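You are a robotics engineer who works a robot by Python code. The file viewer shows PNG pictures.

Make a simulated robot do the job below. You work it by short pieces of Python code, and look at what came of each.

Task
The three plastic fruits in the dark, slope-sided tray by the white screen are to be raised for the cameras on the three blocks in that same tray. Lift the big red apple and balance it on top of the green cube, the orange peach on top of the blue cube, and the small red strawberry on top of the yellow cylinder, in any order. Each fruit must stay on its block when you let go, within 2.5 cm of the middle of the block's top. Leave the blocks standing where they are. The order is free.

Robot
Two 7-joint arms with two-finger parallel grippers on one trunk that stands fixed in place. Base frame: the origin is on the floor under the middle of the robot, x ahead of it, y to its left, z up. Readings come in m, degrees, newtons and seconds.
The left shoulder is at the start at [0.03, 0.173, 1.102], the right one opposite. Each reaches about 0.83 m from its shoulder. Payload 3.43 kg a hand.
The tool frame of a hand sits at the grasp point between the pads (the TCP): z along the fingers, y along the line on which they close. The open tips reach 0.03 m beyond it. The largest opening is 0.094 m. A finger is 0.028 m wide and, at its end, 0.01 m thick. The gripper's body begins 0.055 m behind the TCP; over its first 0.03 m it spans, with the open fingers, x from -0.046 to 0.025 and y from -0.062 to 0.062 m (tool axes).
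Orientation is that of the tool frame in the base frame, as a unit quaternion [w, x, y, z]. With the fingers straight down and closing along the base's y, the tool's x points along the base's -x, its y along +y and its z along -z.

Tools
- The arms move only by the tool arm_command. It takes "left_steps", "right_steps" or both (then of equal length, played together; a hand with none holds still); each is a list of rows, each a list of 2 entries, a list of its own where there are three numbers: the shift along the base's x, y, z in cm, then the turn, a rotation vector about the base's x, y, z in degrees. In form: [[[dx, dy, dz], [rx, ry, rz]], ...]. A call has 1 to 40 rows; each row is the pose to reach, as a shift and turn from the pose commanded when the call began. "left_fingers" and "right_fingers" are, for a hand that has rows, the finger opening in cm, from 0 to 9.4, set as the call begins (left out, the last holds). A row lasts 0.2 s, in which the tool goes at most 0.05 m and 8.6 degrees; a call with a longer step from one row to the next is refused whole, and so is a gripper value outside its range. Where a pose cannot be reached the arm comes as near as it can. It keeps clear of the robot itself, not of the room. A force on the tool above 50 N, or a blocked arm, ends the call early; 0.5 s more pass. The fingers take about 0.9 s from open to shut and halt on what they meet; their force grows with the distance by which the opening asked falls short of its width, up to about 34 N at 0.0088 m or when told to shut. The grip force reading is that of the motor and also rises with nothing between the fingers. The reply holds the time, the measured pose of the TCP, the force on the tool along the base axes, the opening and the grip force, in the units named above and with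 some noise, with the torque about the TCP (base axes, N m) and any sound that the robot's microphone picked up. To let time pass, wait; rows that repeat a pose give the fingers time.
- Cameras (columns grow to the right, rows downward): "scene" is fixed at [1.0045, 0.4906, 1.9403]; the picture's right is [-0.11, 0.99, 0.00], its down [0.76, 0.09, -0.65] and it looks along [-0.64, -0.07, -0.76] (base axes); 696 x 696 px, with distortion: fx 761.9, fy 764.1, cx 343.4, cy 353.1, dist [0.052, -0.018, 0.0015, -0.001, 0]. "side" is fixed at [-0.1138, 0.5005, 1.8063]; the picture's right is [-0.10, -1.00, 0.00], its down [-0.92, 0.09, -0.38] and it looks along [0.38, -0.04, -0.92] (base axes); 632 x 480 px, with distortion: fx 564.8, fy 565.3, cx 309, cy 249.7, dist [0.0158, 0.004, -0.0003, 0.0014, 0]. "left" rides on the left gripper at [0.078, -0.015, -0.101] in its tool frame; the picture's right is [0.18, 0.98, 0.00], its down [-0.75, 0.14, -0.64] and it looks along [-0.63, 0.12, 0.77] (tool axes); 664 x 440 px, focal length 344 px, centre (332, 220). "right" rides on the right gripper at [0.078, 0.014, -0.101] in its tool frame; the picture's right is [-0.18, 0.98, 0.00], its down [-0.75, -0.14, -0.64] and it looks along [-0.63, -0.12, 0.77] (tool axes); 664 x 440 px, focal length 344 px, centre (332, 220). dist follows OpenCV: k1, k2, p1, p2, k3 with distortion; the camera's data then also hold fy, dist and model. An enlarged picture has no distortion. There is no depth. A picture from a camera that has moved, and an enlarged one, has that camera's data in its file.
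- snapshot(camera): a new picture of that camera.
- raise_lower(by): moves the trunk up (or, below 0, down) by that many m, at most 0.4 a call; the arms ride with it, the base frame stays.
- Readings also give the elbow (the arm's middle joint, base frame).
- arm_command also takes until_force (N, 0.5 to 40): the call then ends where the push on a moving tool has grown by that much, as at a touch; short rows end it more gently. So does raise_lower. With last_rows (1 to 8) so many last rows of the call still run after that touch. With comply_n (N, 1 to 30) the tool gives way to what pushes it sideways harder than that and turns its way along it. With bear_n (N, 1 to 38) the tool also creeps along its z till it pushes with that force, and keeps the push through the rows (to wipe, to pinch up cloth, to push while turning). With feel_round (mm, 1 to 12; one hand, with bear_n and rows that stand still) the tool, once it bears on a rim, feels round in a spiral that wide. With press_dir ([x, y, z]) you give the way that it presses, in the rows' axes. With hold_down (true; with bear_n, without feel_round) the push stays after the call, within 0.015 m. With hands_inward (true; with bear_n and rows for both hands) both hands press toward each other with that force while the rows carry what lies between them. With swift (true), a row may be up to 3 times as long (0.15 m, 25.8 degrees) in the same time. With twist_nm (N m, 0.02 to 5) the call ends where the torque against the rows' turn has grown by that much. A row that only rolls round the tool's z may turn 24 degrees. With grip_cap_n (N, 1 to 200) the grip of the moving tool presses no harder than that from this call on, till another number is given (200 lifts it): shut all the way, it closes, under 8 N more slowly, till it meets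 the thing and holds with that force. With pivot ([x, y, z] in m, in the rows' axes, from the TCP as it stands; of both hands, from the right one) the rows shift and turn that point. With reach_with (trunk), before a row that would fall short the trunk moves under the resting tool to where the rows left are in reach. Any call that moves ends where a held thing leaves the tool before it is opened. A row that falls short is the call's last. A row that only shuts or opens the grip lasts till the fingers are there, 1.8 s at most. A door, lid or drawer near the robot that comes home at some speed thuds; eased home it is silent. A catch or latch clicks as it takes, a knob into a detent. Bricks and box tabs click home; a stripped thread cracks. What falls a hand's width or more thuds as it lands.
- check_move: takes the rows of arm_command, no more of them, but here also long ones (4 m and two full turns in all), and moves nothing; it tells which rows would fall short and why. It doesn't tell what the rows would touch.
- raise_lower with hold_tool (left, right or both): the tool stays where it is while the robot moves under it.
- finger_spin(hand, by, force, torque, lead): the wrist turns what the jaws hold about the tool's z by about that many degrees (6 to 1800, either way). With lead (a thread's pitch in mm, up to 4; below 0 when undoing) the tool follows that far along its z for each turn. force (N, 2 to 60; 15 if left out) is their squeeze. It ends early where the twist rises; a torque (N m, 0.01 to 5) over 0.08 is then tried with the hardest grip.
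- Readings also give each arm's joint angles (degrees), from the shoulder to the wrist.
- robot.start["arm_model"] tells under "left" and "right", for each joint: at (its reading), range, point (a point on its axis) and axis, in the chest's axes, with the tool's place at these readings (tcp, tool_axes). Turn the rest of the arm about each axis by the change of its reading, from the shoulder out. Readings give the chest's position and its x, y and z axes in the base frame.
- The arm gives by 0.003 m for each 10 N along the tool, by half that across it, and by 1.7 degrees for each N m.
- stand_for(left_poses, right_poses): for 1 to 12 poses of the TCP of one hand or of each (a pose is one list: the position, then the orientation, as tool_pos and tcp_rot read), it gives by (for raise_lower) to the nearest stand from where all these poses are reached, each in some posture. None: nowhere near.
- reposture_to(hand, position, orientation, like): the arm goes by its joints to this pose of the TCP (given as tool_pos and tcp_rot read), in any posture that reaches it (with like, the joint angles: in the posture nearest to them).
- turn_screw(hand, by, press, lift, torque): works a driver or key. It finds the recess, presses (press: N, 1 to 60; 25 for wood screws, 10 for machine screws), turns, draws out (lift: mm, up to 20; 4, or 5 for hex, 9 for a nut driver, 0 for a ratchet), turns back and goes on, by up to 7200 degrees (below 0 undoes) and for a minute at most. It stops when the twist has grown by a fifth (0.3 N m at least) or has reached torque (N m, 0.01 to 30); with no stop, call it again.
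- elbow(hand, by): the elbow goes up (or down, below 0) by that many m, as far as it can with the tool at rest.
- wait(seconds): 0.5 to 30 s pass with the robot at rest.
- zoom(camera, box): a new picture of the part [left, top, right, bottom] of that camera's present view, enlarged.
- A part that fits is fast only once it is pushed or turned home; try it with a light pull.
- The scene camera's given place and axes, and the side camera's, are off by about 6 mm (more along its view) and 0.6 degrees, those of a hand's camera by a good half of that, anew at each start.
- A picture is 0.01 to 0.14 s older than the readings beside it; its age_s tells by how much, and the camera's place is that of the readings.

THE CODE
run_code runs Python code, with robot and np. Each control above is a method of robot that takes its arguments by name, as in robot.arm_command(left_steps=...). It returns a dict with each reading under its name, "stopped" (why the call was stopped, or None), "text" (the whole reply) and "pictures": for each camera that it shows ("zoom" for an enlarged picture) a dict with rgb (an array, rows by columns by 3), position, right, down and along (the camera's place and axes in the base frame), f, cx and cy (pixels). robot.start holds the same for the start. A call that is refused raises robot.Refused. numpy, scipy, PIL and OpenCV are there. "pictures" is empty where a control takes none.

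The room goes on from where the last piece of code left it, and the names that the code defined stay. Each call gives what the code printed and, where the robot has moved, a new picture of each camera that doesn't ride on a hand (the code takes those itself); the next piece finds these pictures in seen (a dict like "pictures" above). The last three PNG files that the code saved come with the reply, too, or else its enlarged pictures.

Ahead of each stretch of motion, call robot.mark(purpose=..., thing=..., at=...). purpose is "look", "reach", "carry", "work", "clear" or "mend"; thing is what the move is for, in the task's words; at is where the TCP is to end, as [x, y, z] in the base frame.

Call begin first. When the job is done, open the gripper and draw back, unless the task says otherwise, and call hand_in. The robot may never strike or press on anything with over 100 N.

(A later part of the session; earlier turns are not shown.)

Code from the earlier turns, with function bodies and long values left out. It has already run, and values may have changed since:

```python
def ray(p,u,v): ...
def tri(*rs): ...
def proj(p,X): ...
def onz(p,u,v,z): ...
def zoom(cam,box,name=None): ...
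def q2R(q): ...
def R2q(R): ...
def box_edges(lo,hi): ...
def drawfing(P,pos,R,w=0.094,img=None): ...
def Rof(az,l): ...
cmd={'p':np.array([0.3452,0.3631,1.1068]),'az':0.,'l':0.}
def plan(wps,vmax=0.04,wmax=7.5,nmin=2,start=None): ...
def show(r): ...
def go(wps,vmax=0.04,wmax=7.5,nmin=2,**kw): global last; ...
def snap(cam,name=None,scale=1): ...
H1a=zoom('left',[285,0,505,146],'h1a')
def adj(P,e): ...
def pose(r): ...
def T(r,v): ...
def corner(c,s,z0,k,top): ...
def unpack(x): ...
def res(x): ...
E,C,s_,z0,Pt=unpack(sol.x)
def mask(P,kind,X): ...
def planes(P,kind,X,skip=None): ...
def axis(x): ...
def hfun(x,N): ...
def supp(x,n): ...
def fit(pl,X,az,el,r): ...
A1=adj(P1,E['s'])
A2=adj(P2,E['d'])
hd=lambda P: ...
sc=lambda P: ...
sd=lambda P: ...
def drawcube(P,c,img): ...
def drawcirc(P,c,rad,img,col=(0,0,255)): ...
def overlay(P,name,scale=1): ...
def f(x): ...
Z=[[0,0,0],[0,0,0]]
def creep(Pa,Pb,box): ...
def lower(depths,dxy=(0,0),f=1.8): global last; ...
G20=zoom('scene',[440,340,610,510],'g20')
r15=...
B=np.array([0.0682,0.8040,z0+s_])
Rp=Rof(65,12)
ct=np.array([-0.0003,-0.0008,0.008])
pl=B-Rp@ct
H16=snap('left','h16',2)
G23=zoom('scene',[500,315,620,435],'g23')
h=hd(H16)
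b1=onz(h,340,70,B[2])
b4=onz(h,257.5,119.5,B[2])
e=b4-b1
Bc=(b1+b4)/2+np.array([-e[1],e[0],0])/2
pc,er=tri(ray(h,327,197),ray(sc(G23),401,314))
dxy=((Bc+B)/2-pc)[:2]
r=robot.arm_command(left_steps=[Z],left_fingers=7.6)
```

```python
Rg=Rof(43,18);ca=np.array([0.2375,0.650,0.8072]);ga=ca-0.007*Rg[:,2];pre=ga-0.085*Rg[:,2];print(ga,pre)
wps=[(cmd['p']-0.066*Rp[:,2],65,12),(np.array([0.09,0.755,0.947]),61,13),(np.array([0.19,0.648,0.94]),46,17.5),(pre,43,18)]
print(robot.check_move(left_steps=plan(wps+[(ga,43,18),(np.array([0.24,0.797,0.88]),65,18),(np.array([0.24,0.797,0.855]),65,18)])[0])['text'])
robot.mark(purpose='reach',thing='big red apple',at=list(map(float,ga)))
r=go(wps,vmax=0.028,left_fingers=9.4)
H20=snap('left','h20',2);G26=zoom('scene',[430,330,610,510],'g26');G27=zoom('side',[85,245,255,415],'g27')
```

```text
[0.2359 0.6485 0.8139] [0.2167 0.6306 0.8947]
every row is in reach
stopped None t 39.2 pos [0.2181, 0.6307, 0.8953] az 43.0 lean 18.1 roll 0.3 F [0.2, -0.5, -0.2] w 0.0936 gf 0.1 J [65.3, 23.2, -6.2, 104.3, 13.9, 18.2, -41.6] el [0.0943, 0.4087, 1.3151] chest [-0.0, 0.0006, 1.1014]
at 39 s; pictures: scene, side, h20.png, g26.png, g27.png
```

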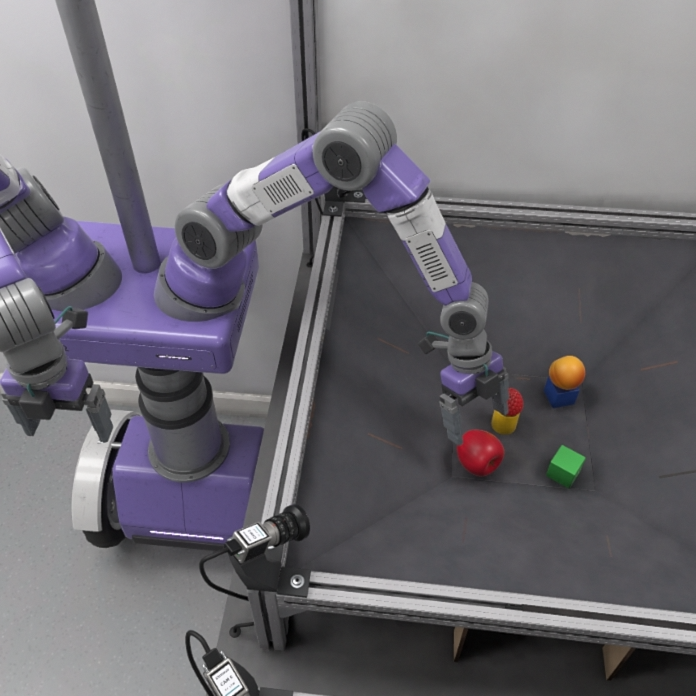

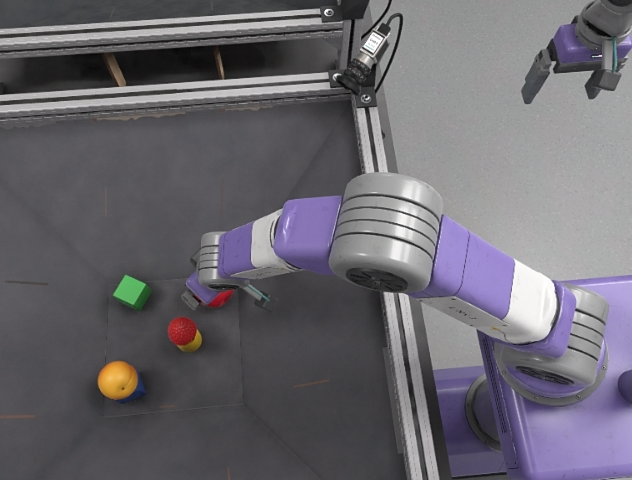

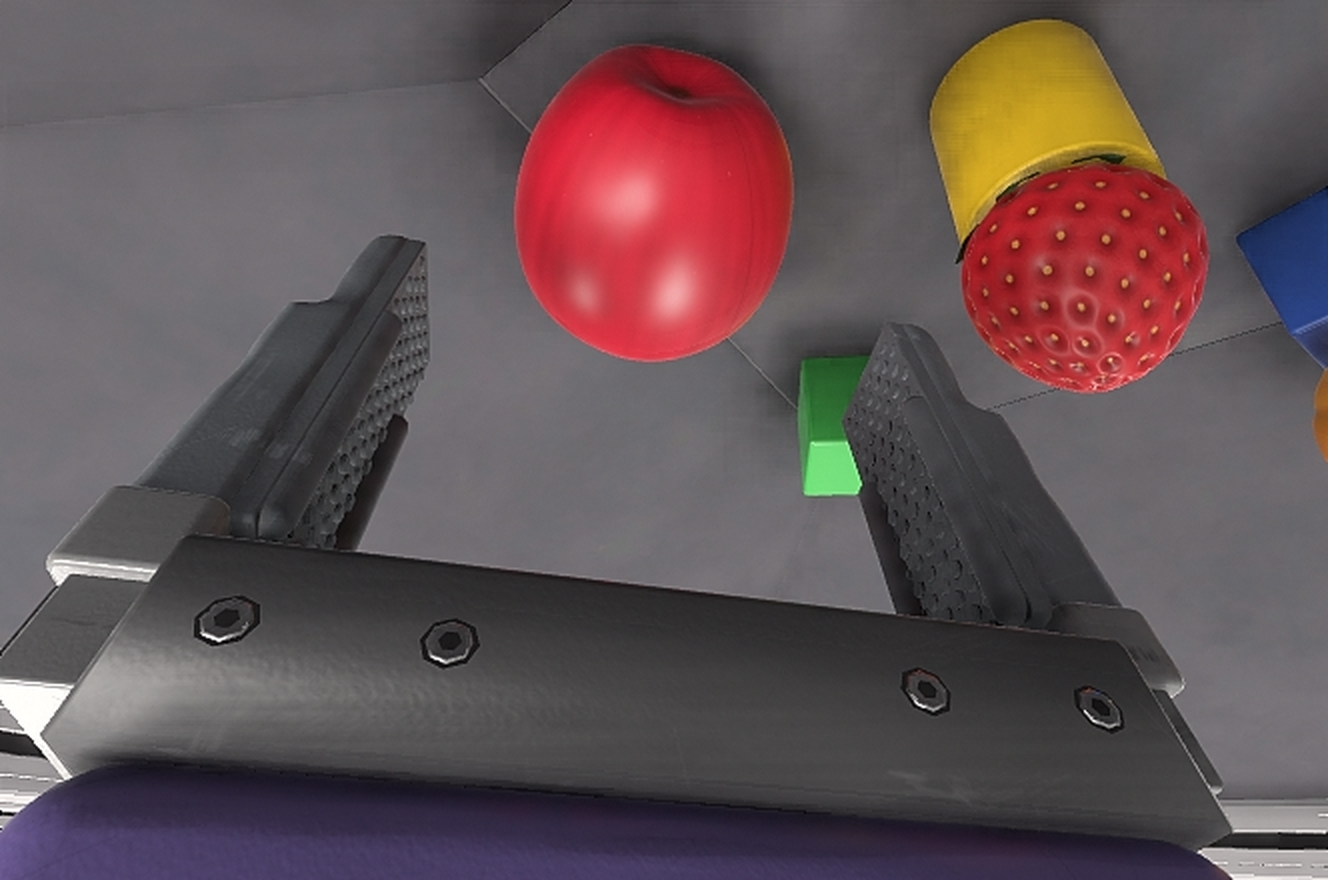

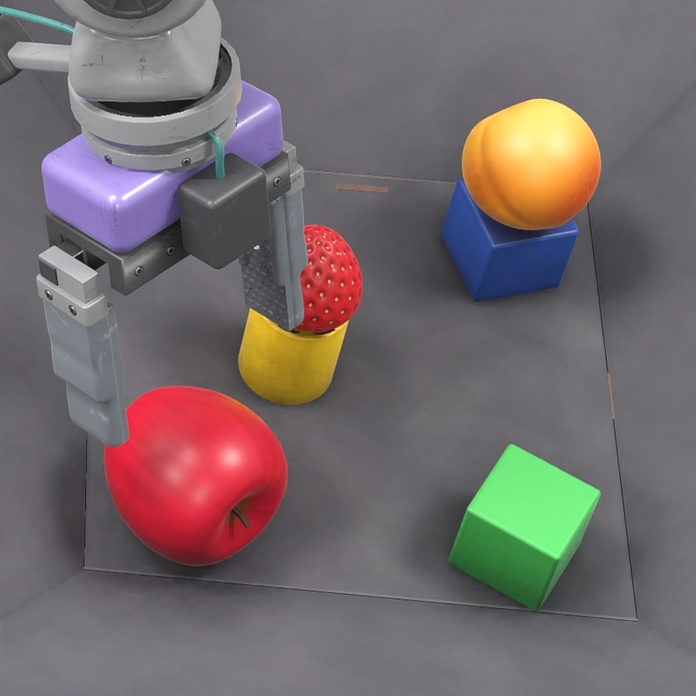

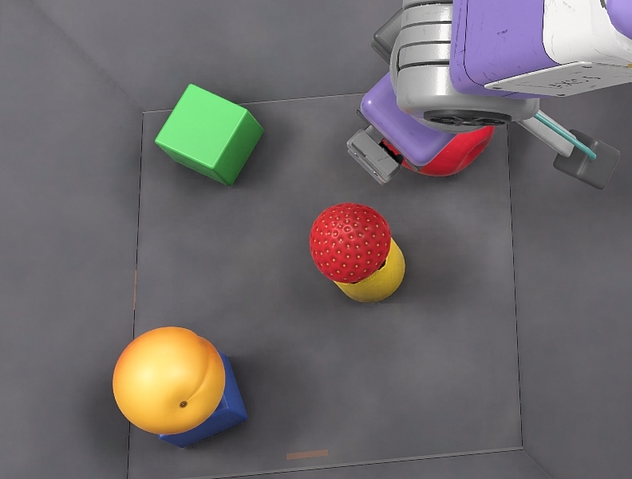

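```python
X=np.array([0.237,0.649,0.807])
ph=planes(hd(H20),'red',X)
AP=fit(np.vstack([planes(P,'red',X) for P in(A1,A2,hd(H1a))]+[ph]),X,35,15,0.04)
y=Rg[:,1];a,b=supp(AP,y),supp(AP,-y);print(a,b,(a-b)@y,(a+b)/2)
print('hand residual along y',[(np.round(ph[i,:3]@y,2),np.round(ph[i,3]-hfun(AP,ph[i:i+1,:3])[0],4)) for i in(np.argmax(ph[:,:3]@y),np.argmin(ph[:,:3]@y))])
print('mid in planned tool',Rg.T@((a+b)/2-ga))
sc_,e=tri(ray(sc(G20),285,254),ray(sd(G27),350,243));print(sc_,e,'in tool',Rg.T@(sc_-ga))
```

```text
c [0.2359 0.6483 0.8066] axis [43.1019  4.3974] coef [ 0.0403  0.0014 -0.0016 -0.0019] rms 0.00074 bottom [0.2366 0.6489 0.7679] top [0.2387 0.6509 0.8457]
[0.2112 0.6784 0.8068] [0.2642 0.6215 0.8068] 0.07777802917756177 [0.2377 0.6499 0.8068]
hand residual along y [(np.float64(0.97), np.float64(-0.0014)), (np.float64(-0.99), np.float64(0.0013))]
mid in planned tool [ 0.     -0.0002  0.0074]
[0.145  0.6969 0.8399] [np.float64(6.174135547182296e-05), np.float64(6.174135547181782e-05)] in tool [ 0.0238  0.0974 -0.0351]
at 39 s; pictures: none, as the robot has not moved
```

```python
ga2=ga-0.0005*Rg[:,1]
r=go([(ga2,43,18)],vmax=0.016)
H21=snap('left','h21',2);G28=zoom('scene',[420,370,550,500],'g28')
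```

```text
stopped None t 41.0 pos [0.235, 0.6486, 0.8126] az 43.0 lean 18.1 roll 0.3 F [0.1, 0.4, -0.5] w 0.0936 gf 0.0 J [67.6, 37.2, -3.1, 95.8, 15.4, 12.7, -42.9] el [0.1127, 0.4499, 1.2511] chest [-0.0, 0.0007, 1.1014]
at 41 s; pictures: scene, side, h21.png, g28.png
```

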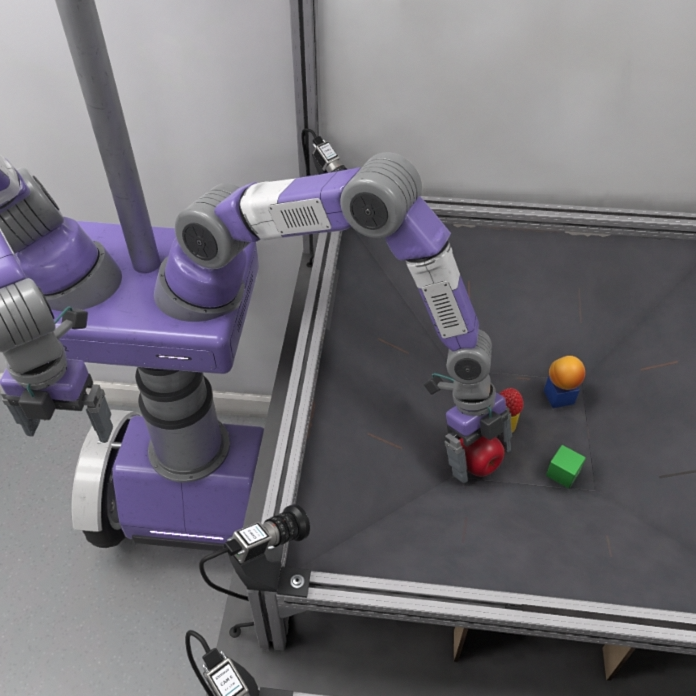

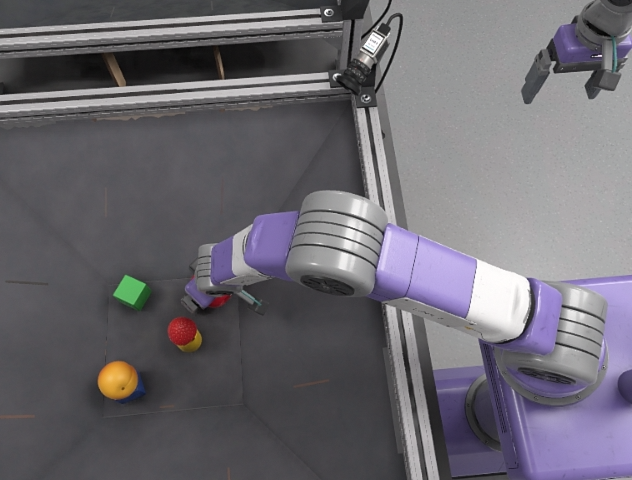

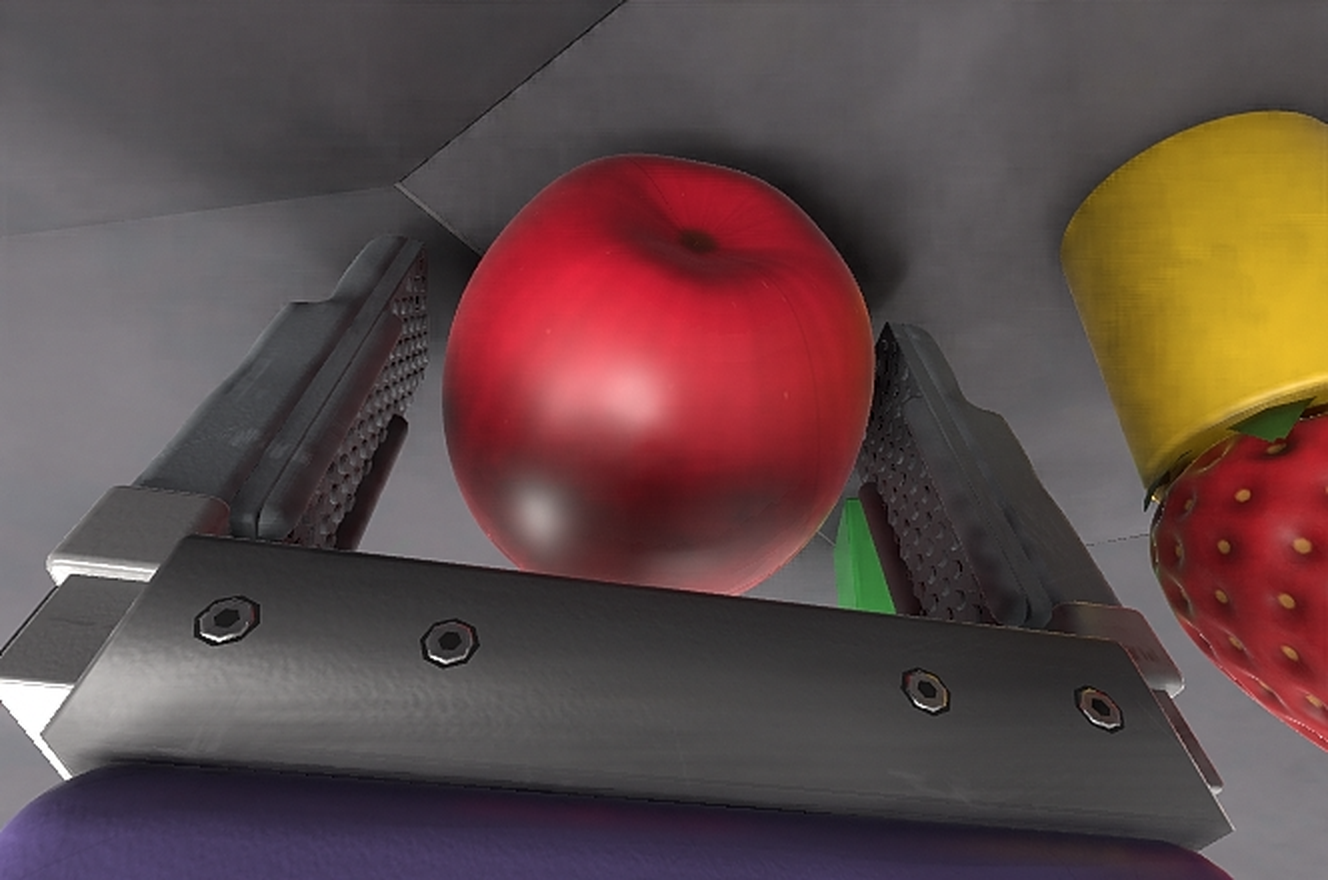

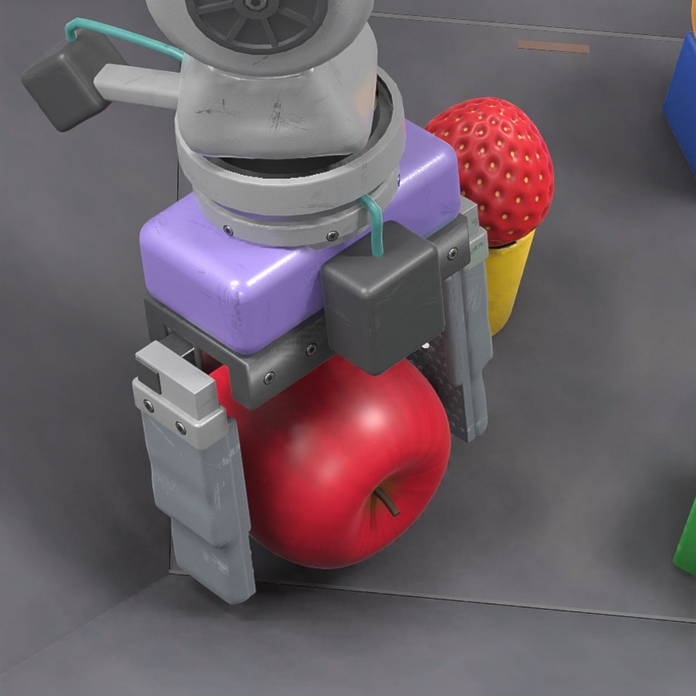

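```python
r=robot.arm_command(left_steps=[Z],left_fingers=0,grip_cap_n=25);show(r);r22=r
H22=snap('left','h22',2);G29=zoom('scene',[420,370,550,500],'g29')
```

```text
stopped None t 41.9 pos [0.2349, 0.6486, 0.8125] az 43.0 lean 18.1 roll 0.3 F [-0.2, -0.5, 0.0] w 0.0776 gf 15.6 J [67.6, 37.2, -3.1, 95.8, 15.4, 12.6, -42.9] el [0.1158, 0.4488, 1.2505] chest [-0.0, 0.0007, 1.1014]
at 42 s; pictures: scene, side, h22.png, g29.png
```

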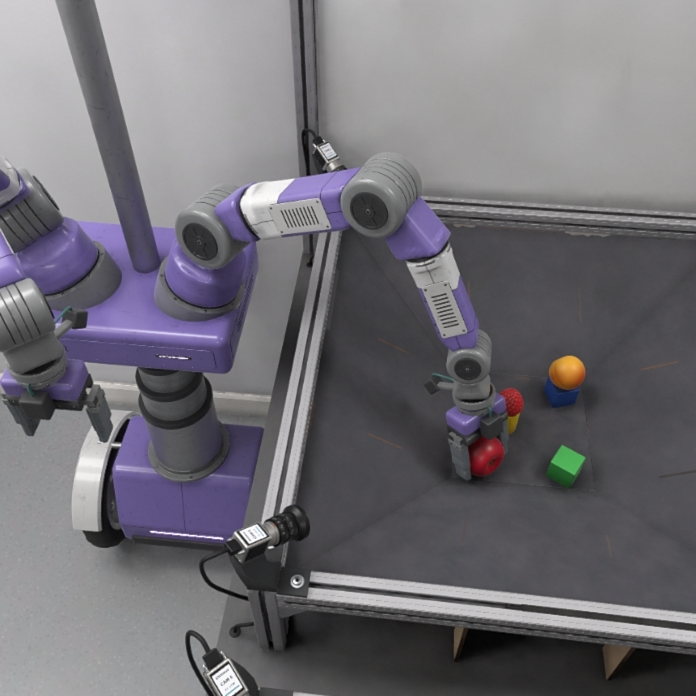

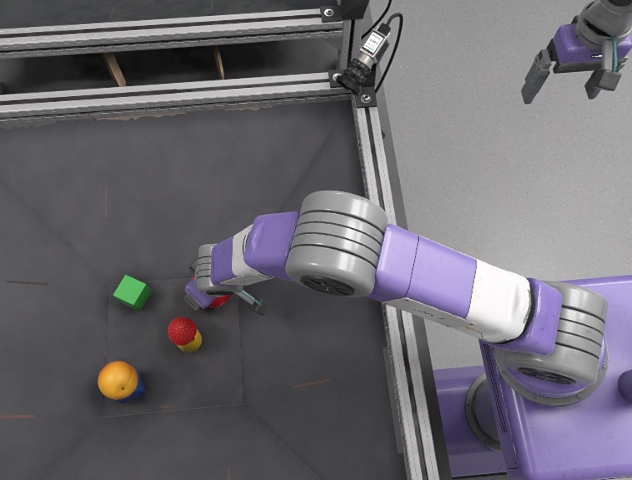

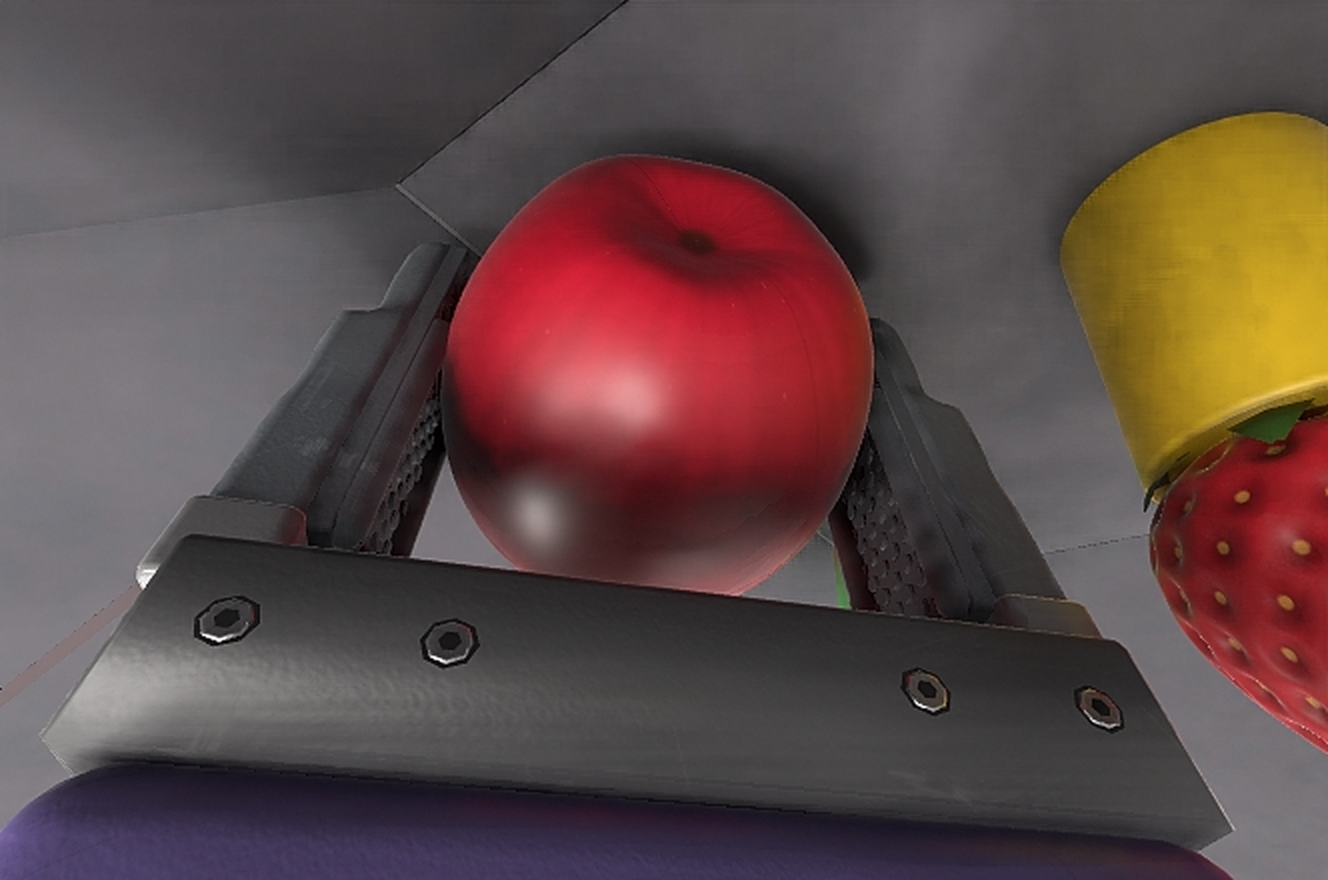

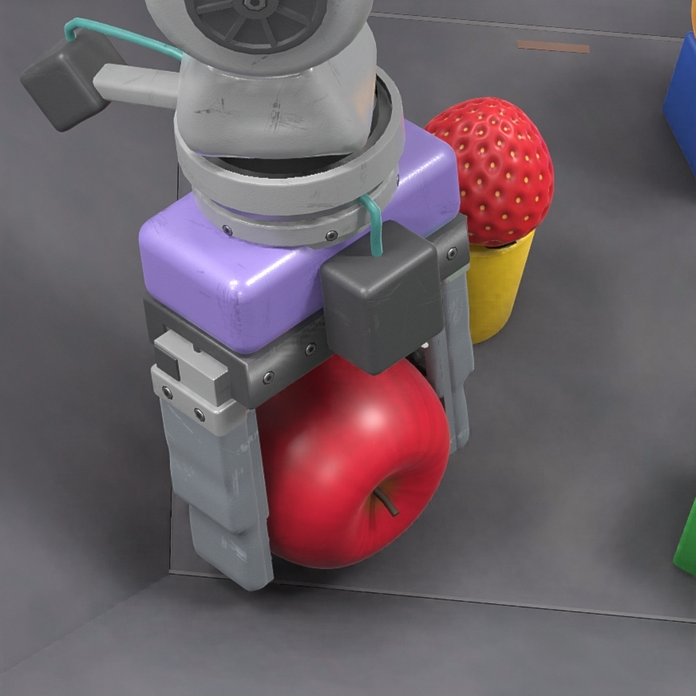

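```python
Gc=np.array([C['g'][0],C['g'][1],z0+s_]);Rp=Rof(65,18)
pl=np.array([Gc[0]-0.0008,Gc[1]-0.0015,r22['left_tool_pos'][2]+0.044]);print(pl)
robot.mark(purpose='carry',thing='big red apple',at=list(map(float,pl)))
r=go([(cmd['p']+[0.006,0.003,0.04],45,18),(np.array([0.251,0.705,0.879]),53,18),(pl+[0.001,-0.014,0.021],64,18),(pl+[0,0,0.007],65,18)],vmax=0.02)
H23=snap('left','h23',2);G30=zoom('scene',[505,380,635,510],'g30');G31=zoom('side',[65,240,185,331],'g31')
```

```text
[0.2387 0.7973 0.8565]
stopped None t 45.0 pos [0.2369, 0.7977, 0.863] az 64.6 lean 18.1 roll -0.3 F [-0.5, -0.5, -0.6] w 0.077 gf 19.8 J [64.3, 53.4, -19.3, 47.5, 17.0, 44.0, -16.0] el [0.1413, 0.4694, 1.169] chest [-0.0, 0.0007, 1.1014]
at 45 s; pictures: scene, side, h23.png, g30.png, g31.png
```

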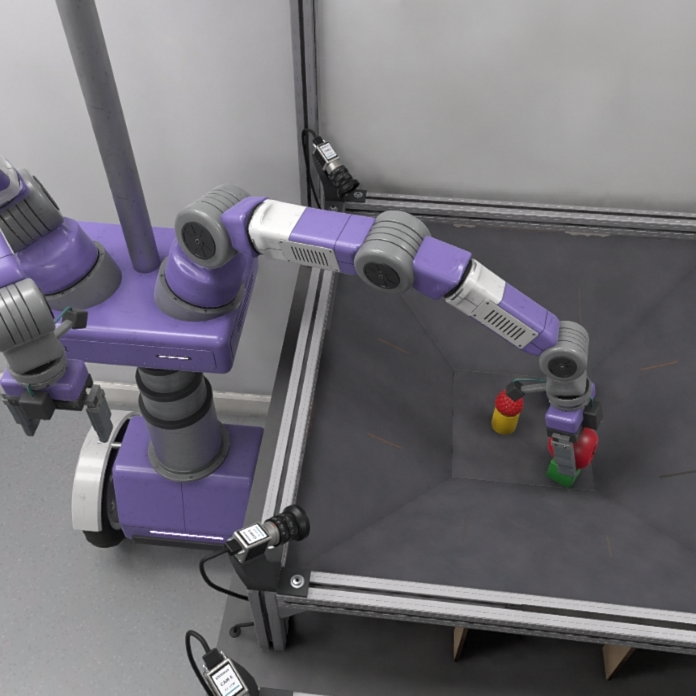

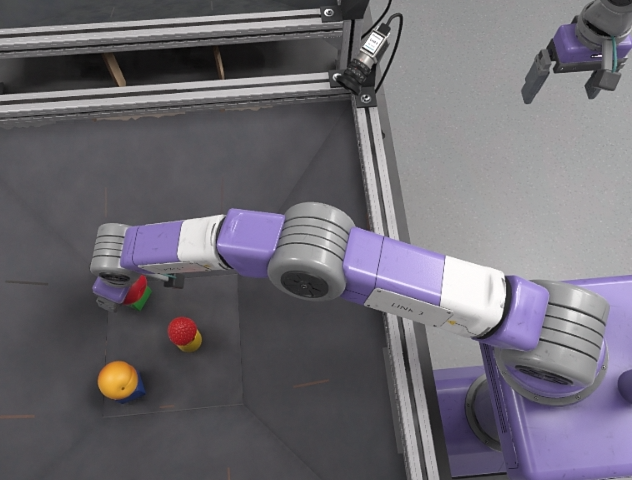

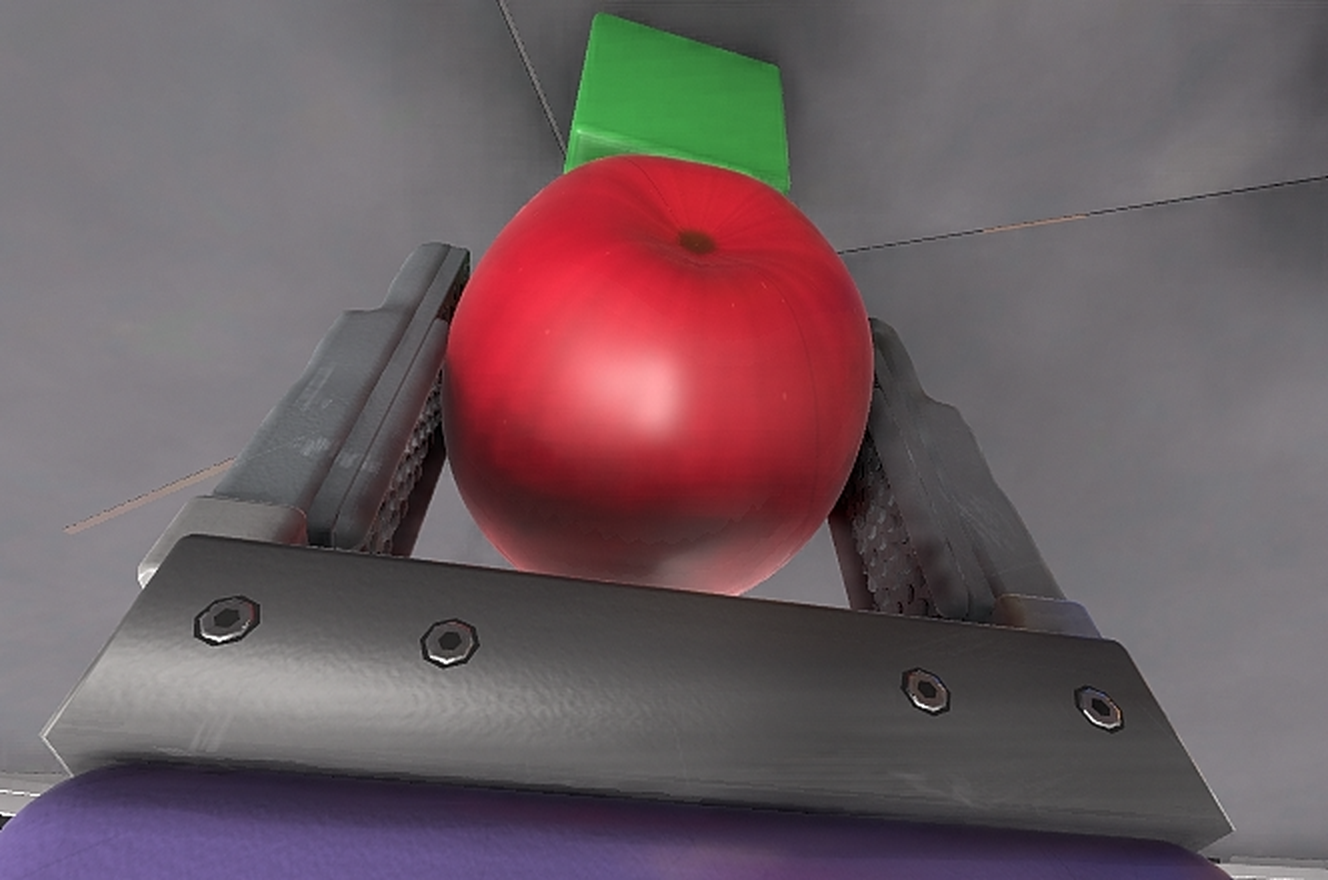

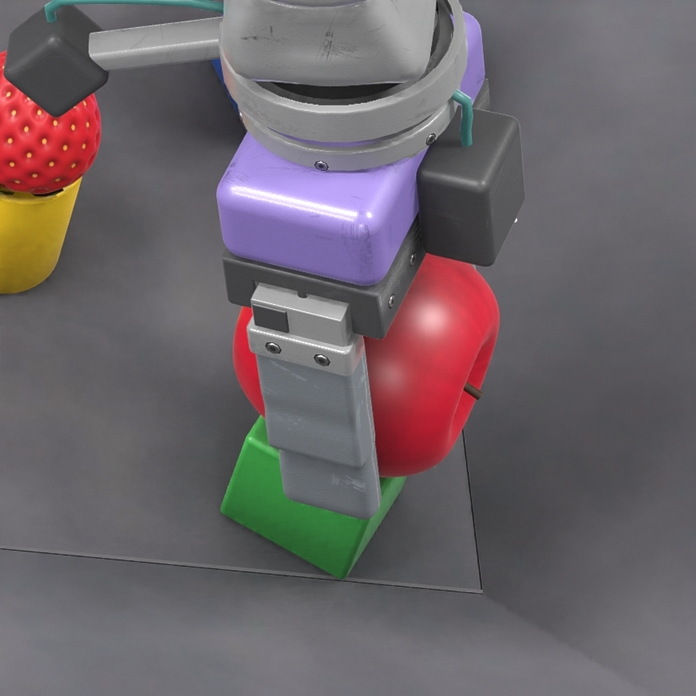

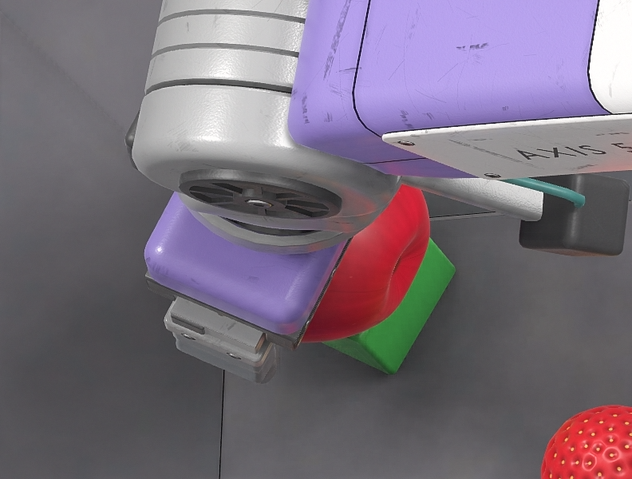

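```python
h=hd(H23);g4=onz(h,298.5,5.5,z0);g1=onz(h,390,33,z0);e=g4-g1;Gh=(g1+g4)/2+np.array([-e[1],e[0],0])/2;print(Gh,Gc,np.linalg.norm(e))
dxy=(pl+(Gh-Gc)/2-np.array(r['left_tool_pos']))[:2];print(dxy)
assert np.linalg.norm(dxy)<0.005
r=lower([1.7,3.4,4.6,5.4,6.1,6.7,7.3,7.9,8.5,9.1,9.7,10.3,10.9,11.5],dxy*0.7,f=1.8)
H24=snap('left','h24',2)
```

```text
[0.2403 0.7978 0.7707] [0.2395 0.7988 0.8142] 0.04381474699184489
[ 0.0022 -0.0009]
stopped stopped in row 6 (left hand): the force on the tool changed by as much as was asked; the commanded pose now lies on the row's line, as far along as the tool got t 46.7 pos [0.2401, 0.7964, 0.8586] az 64.6 lean 18.1 roll -0.2 F [0.3, 0.1, -0.4] w 0.077 gf 19.9 J [64.1, 54.1, -19.3, 47.0, 16.9, 43.8, -15.7] el [0.1392, 0.4682, 1.1684] chest [-0.0, 0.0007, 1.1014]
at 47 s; pictures: scene, side, h24.png
```

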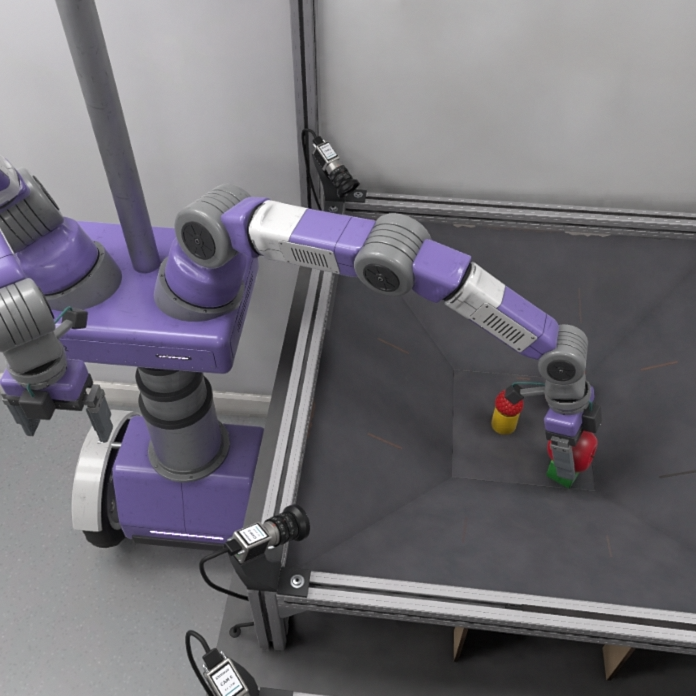

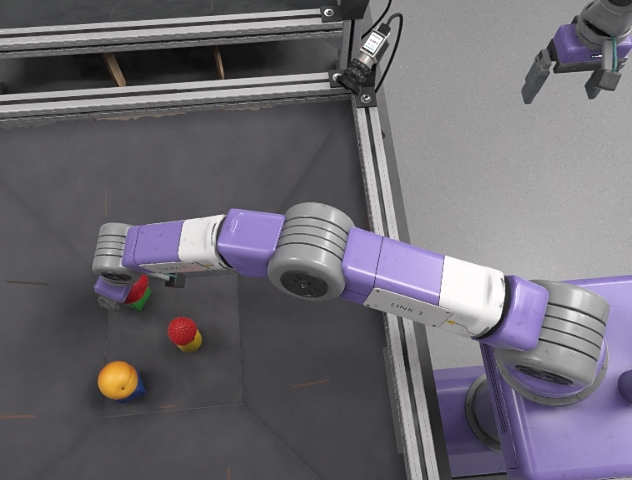

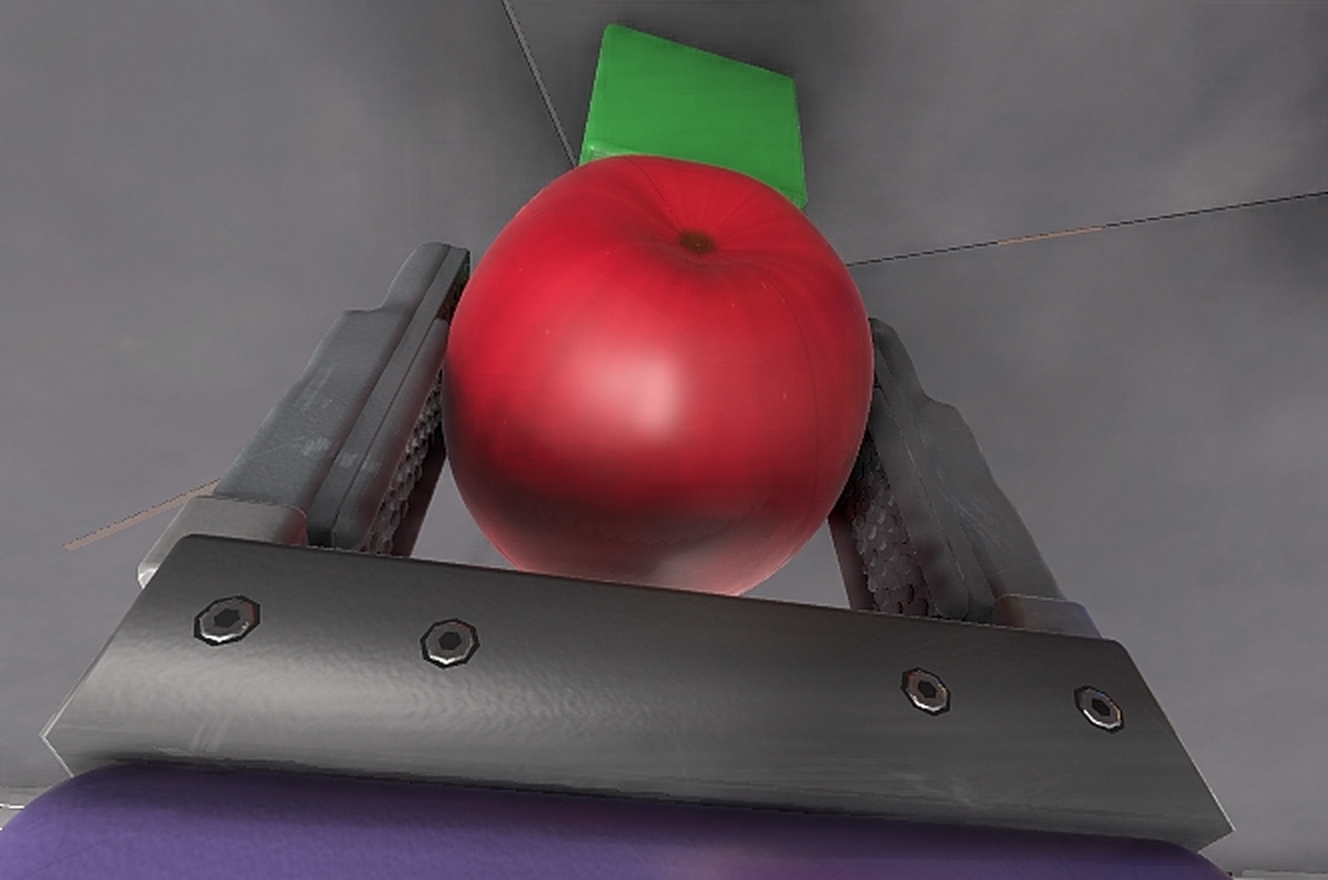

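```python
end=np.array([0.245,0.70,1.0])
robot.mark(purpose='clear',thing='big red apple',at=list(map(float,end)))
r=robot.arm_command(left_steps=[Z],left_fingers=9.4);show(r)
H25=snap('left','h25',2);G32=zoom('scene',[505,380,635,510],'g32');H26=snap('left','h26',2)
```

```text
stopped None t 47.2 pos [0.2402, 0.7964, 0.8585] az 64.6 lean 18.1 roll -0.2 F [0.3, 0.9, -0.4] w 0.094 gf 0.0 J [64.1, 54.1, -19.3, 47.0, 16.9, 43.7, -15.7] el [0.1392, 0.4682, 1.1684] chest [-0.0, 0.0007, 1.1014]
at 47 s; pictures: scene, side, h25.png, g32.png, h26.png
```

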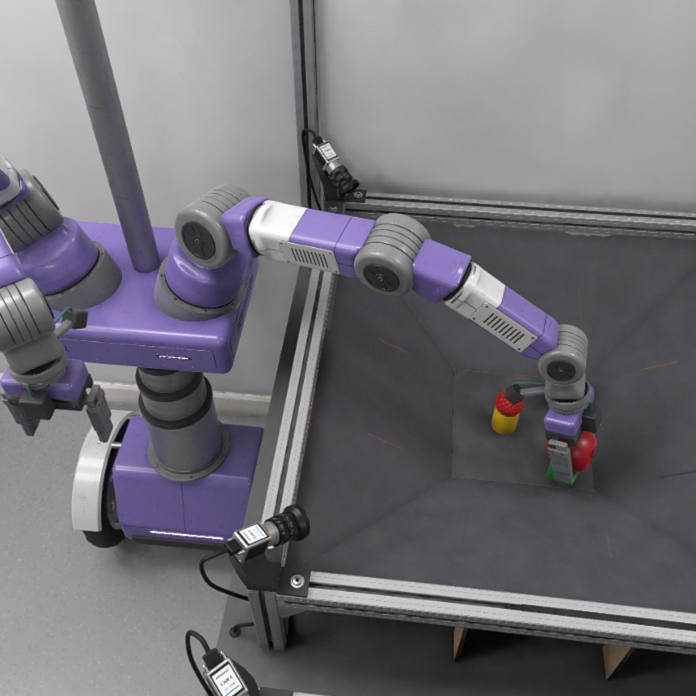

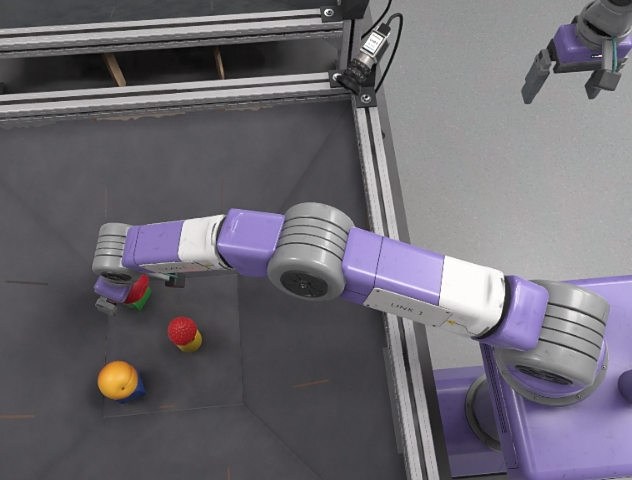

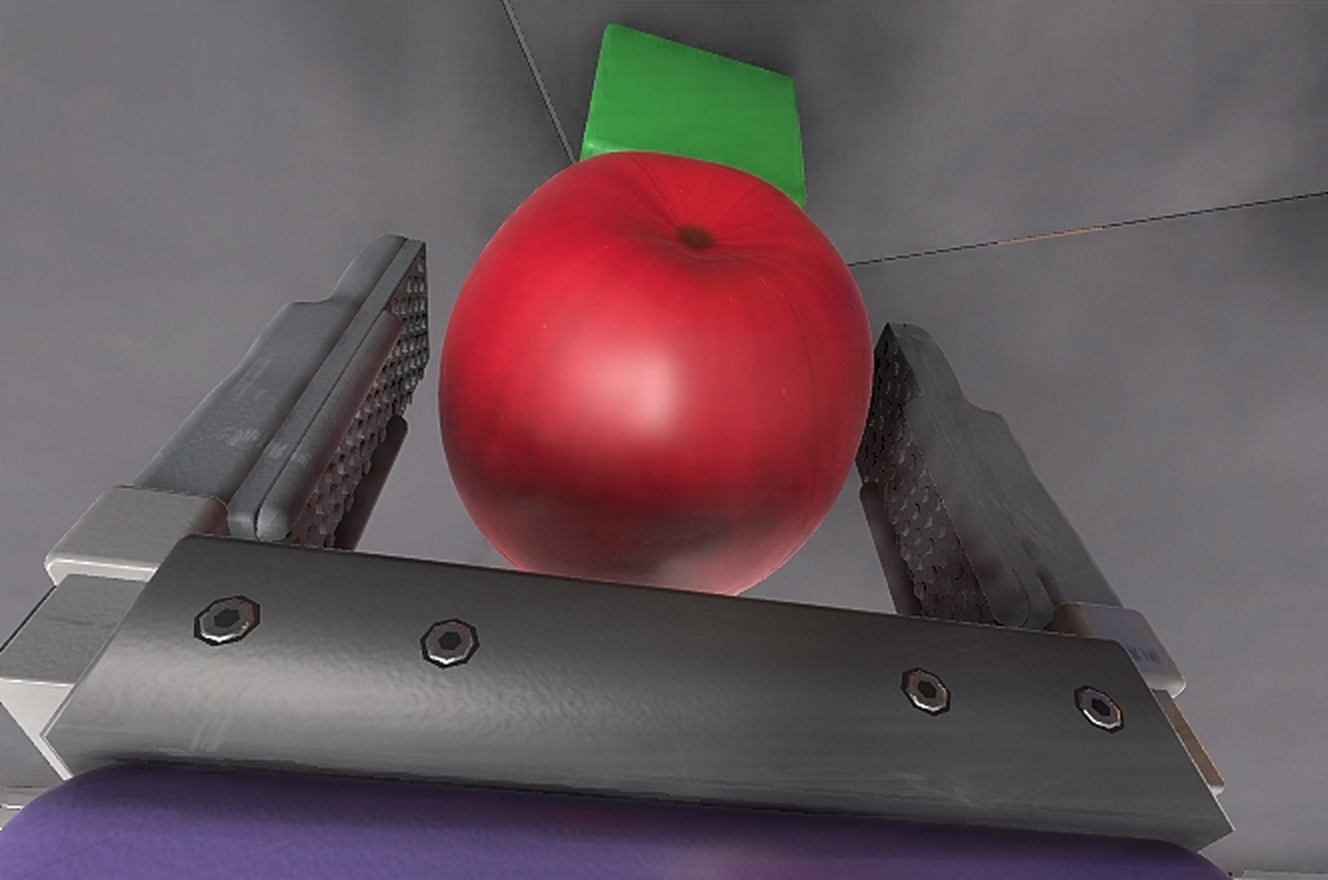

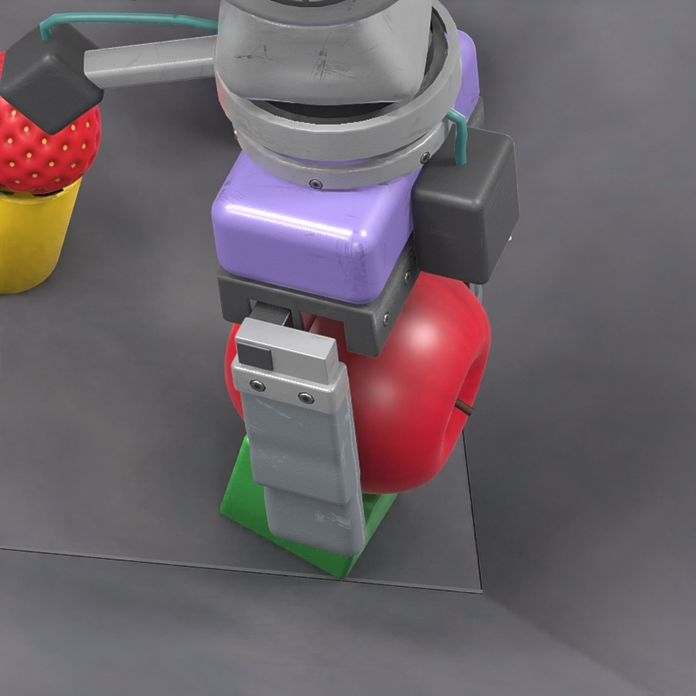

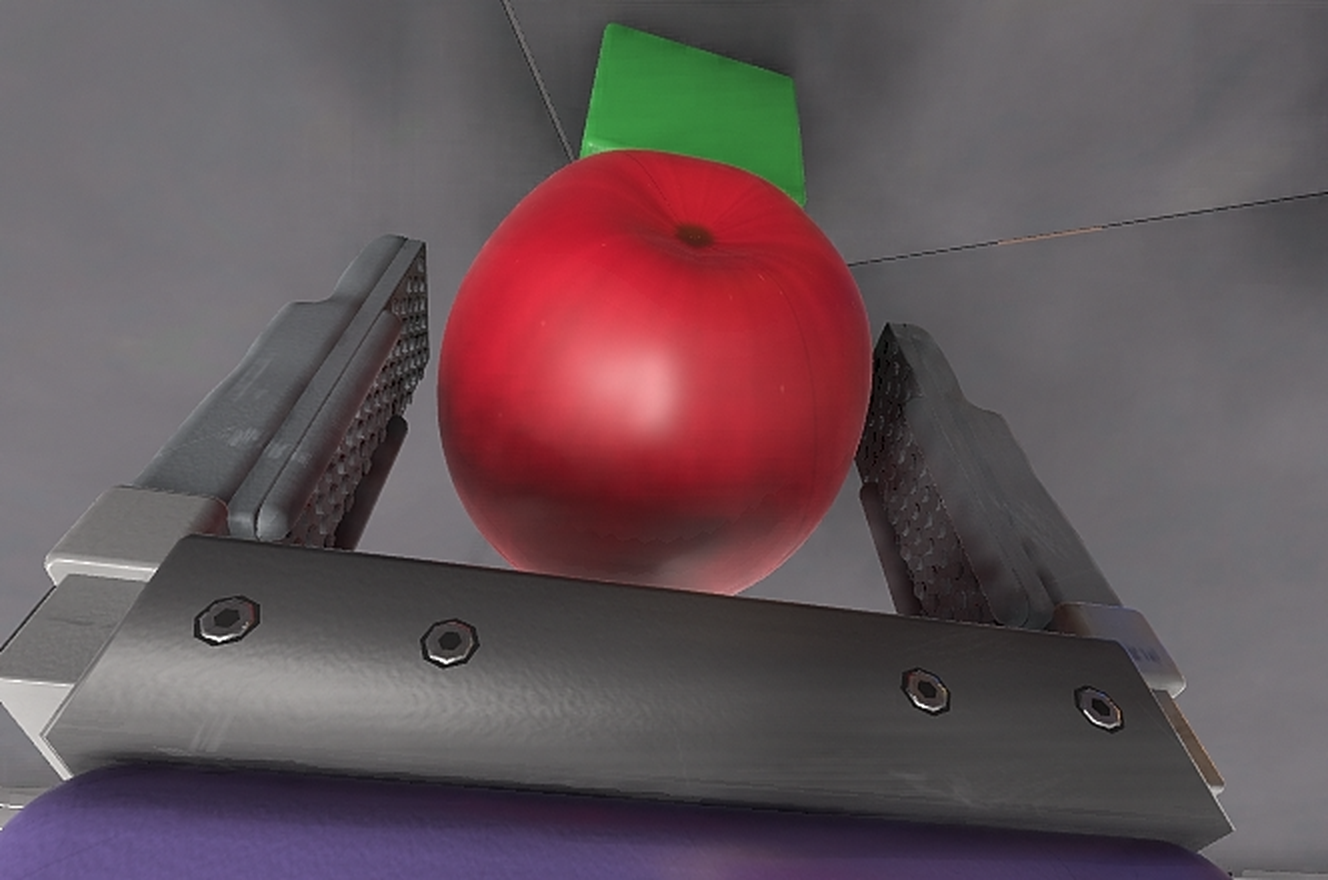

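```python
def calyx(P):
    g=P['rgb'][105:135,332:364,0].astype(float);w=np.clip(130-g,0,None);yy,xx=np.mgrid[105:135,332:364];return np.array([(w*xx).sum(),(w*yy).sum()])/w.sum()
H27=snap('left')
q=robot.wait(seconds=1.0);print(q['time_s'])
H28=snap('left','h28',2)
for P in(H24,H25,H26,H27,H28):print(calyx(P))
```

```text
48.4
[347.4762 121.692 ]
[347.0384 119.4805]
[346.5196 118.5301]
[346.6086 118.4532]
[346.5902 118.3477]
at 48 s; pictures: scene, side, h28.png
```

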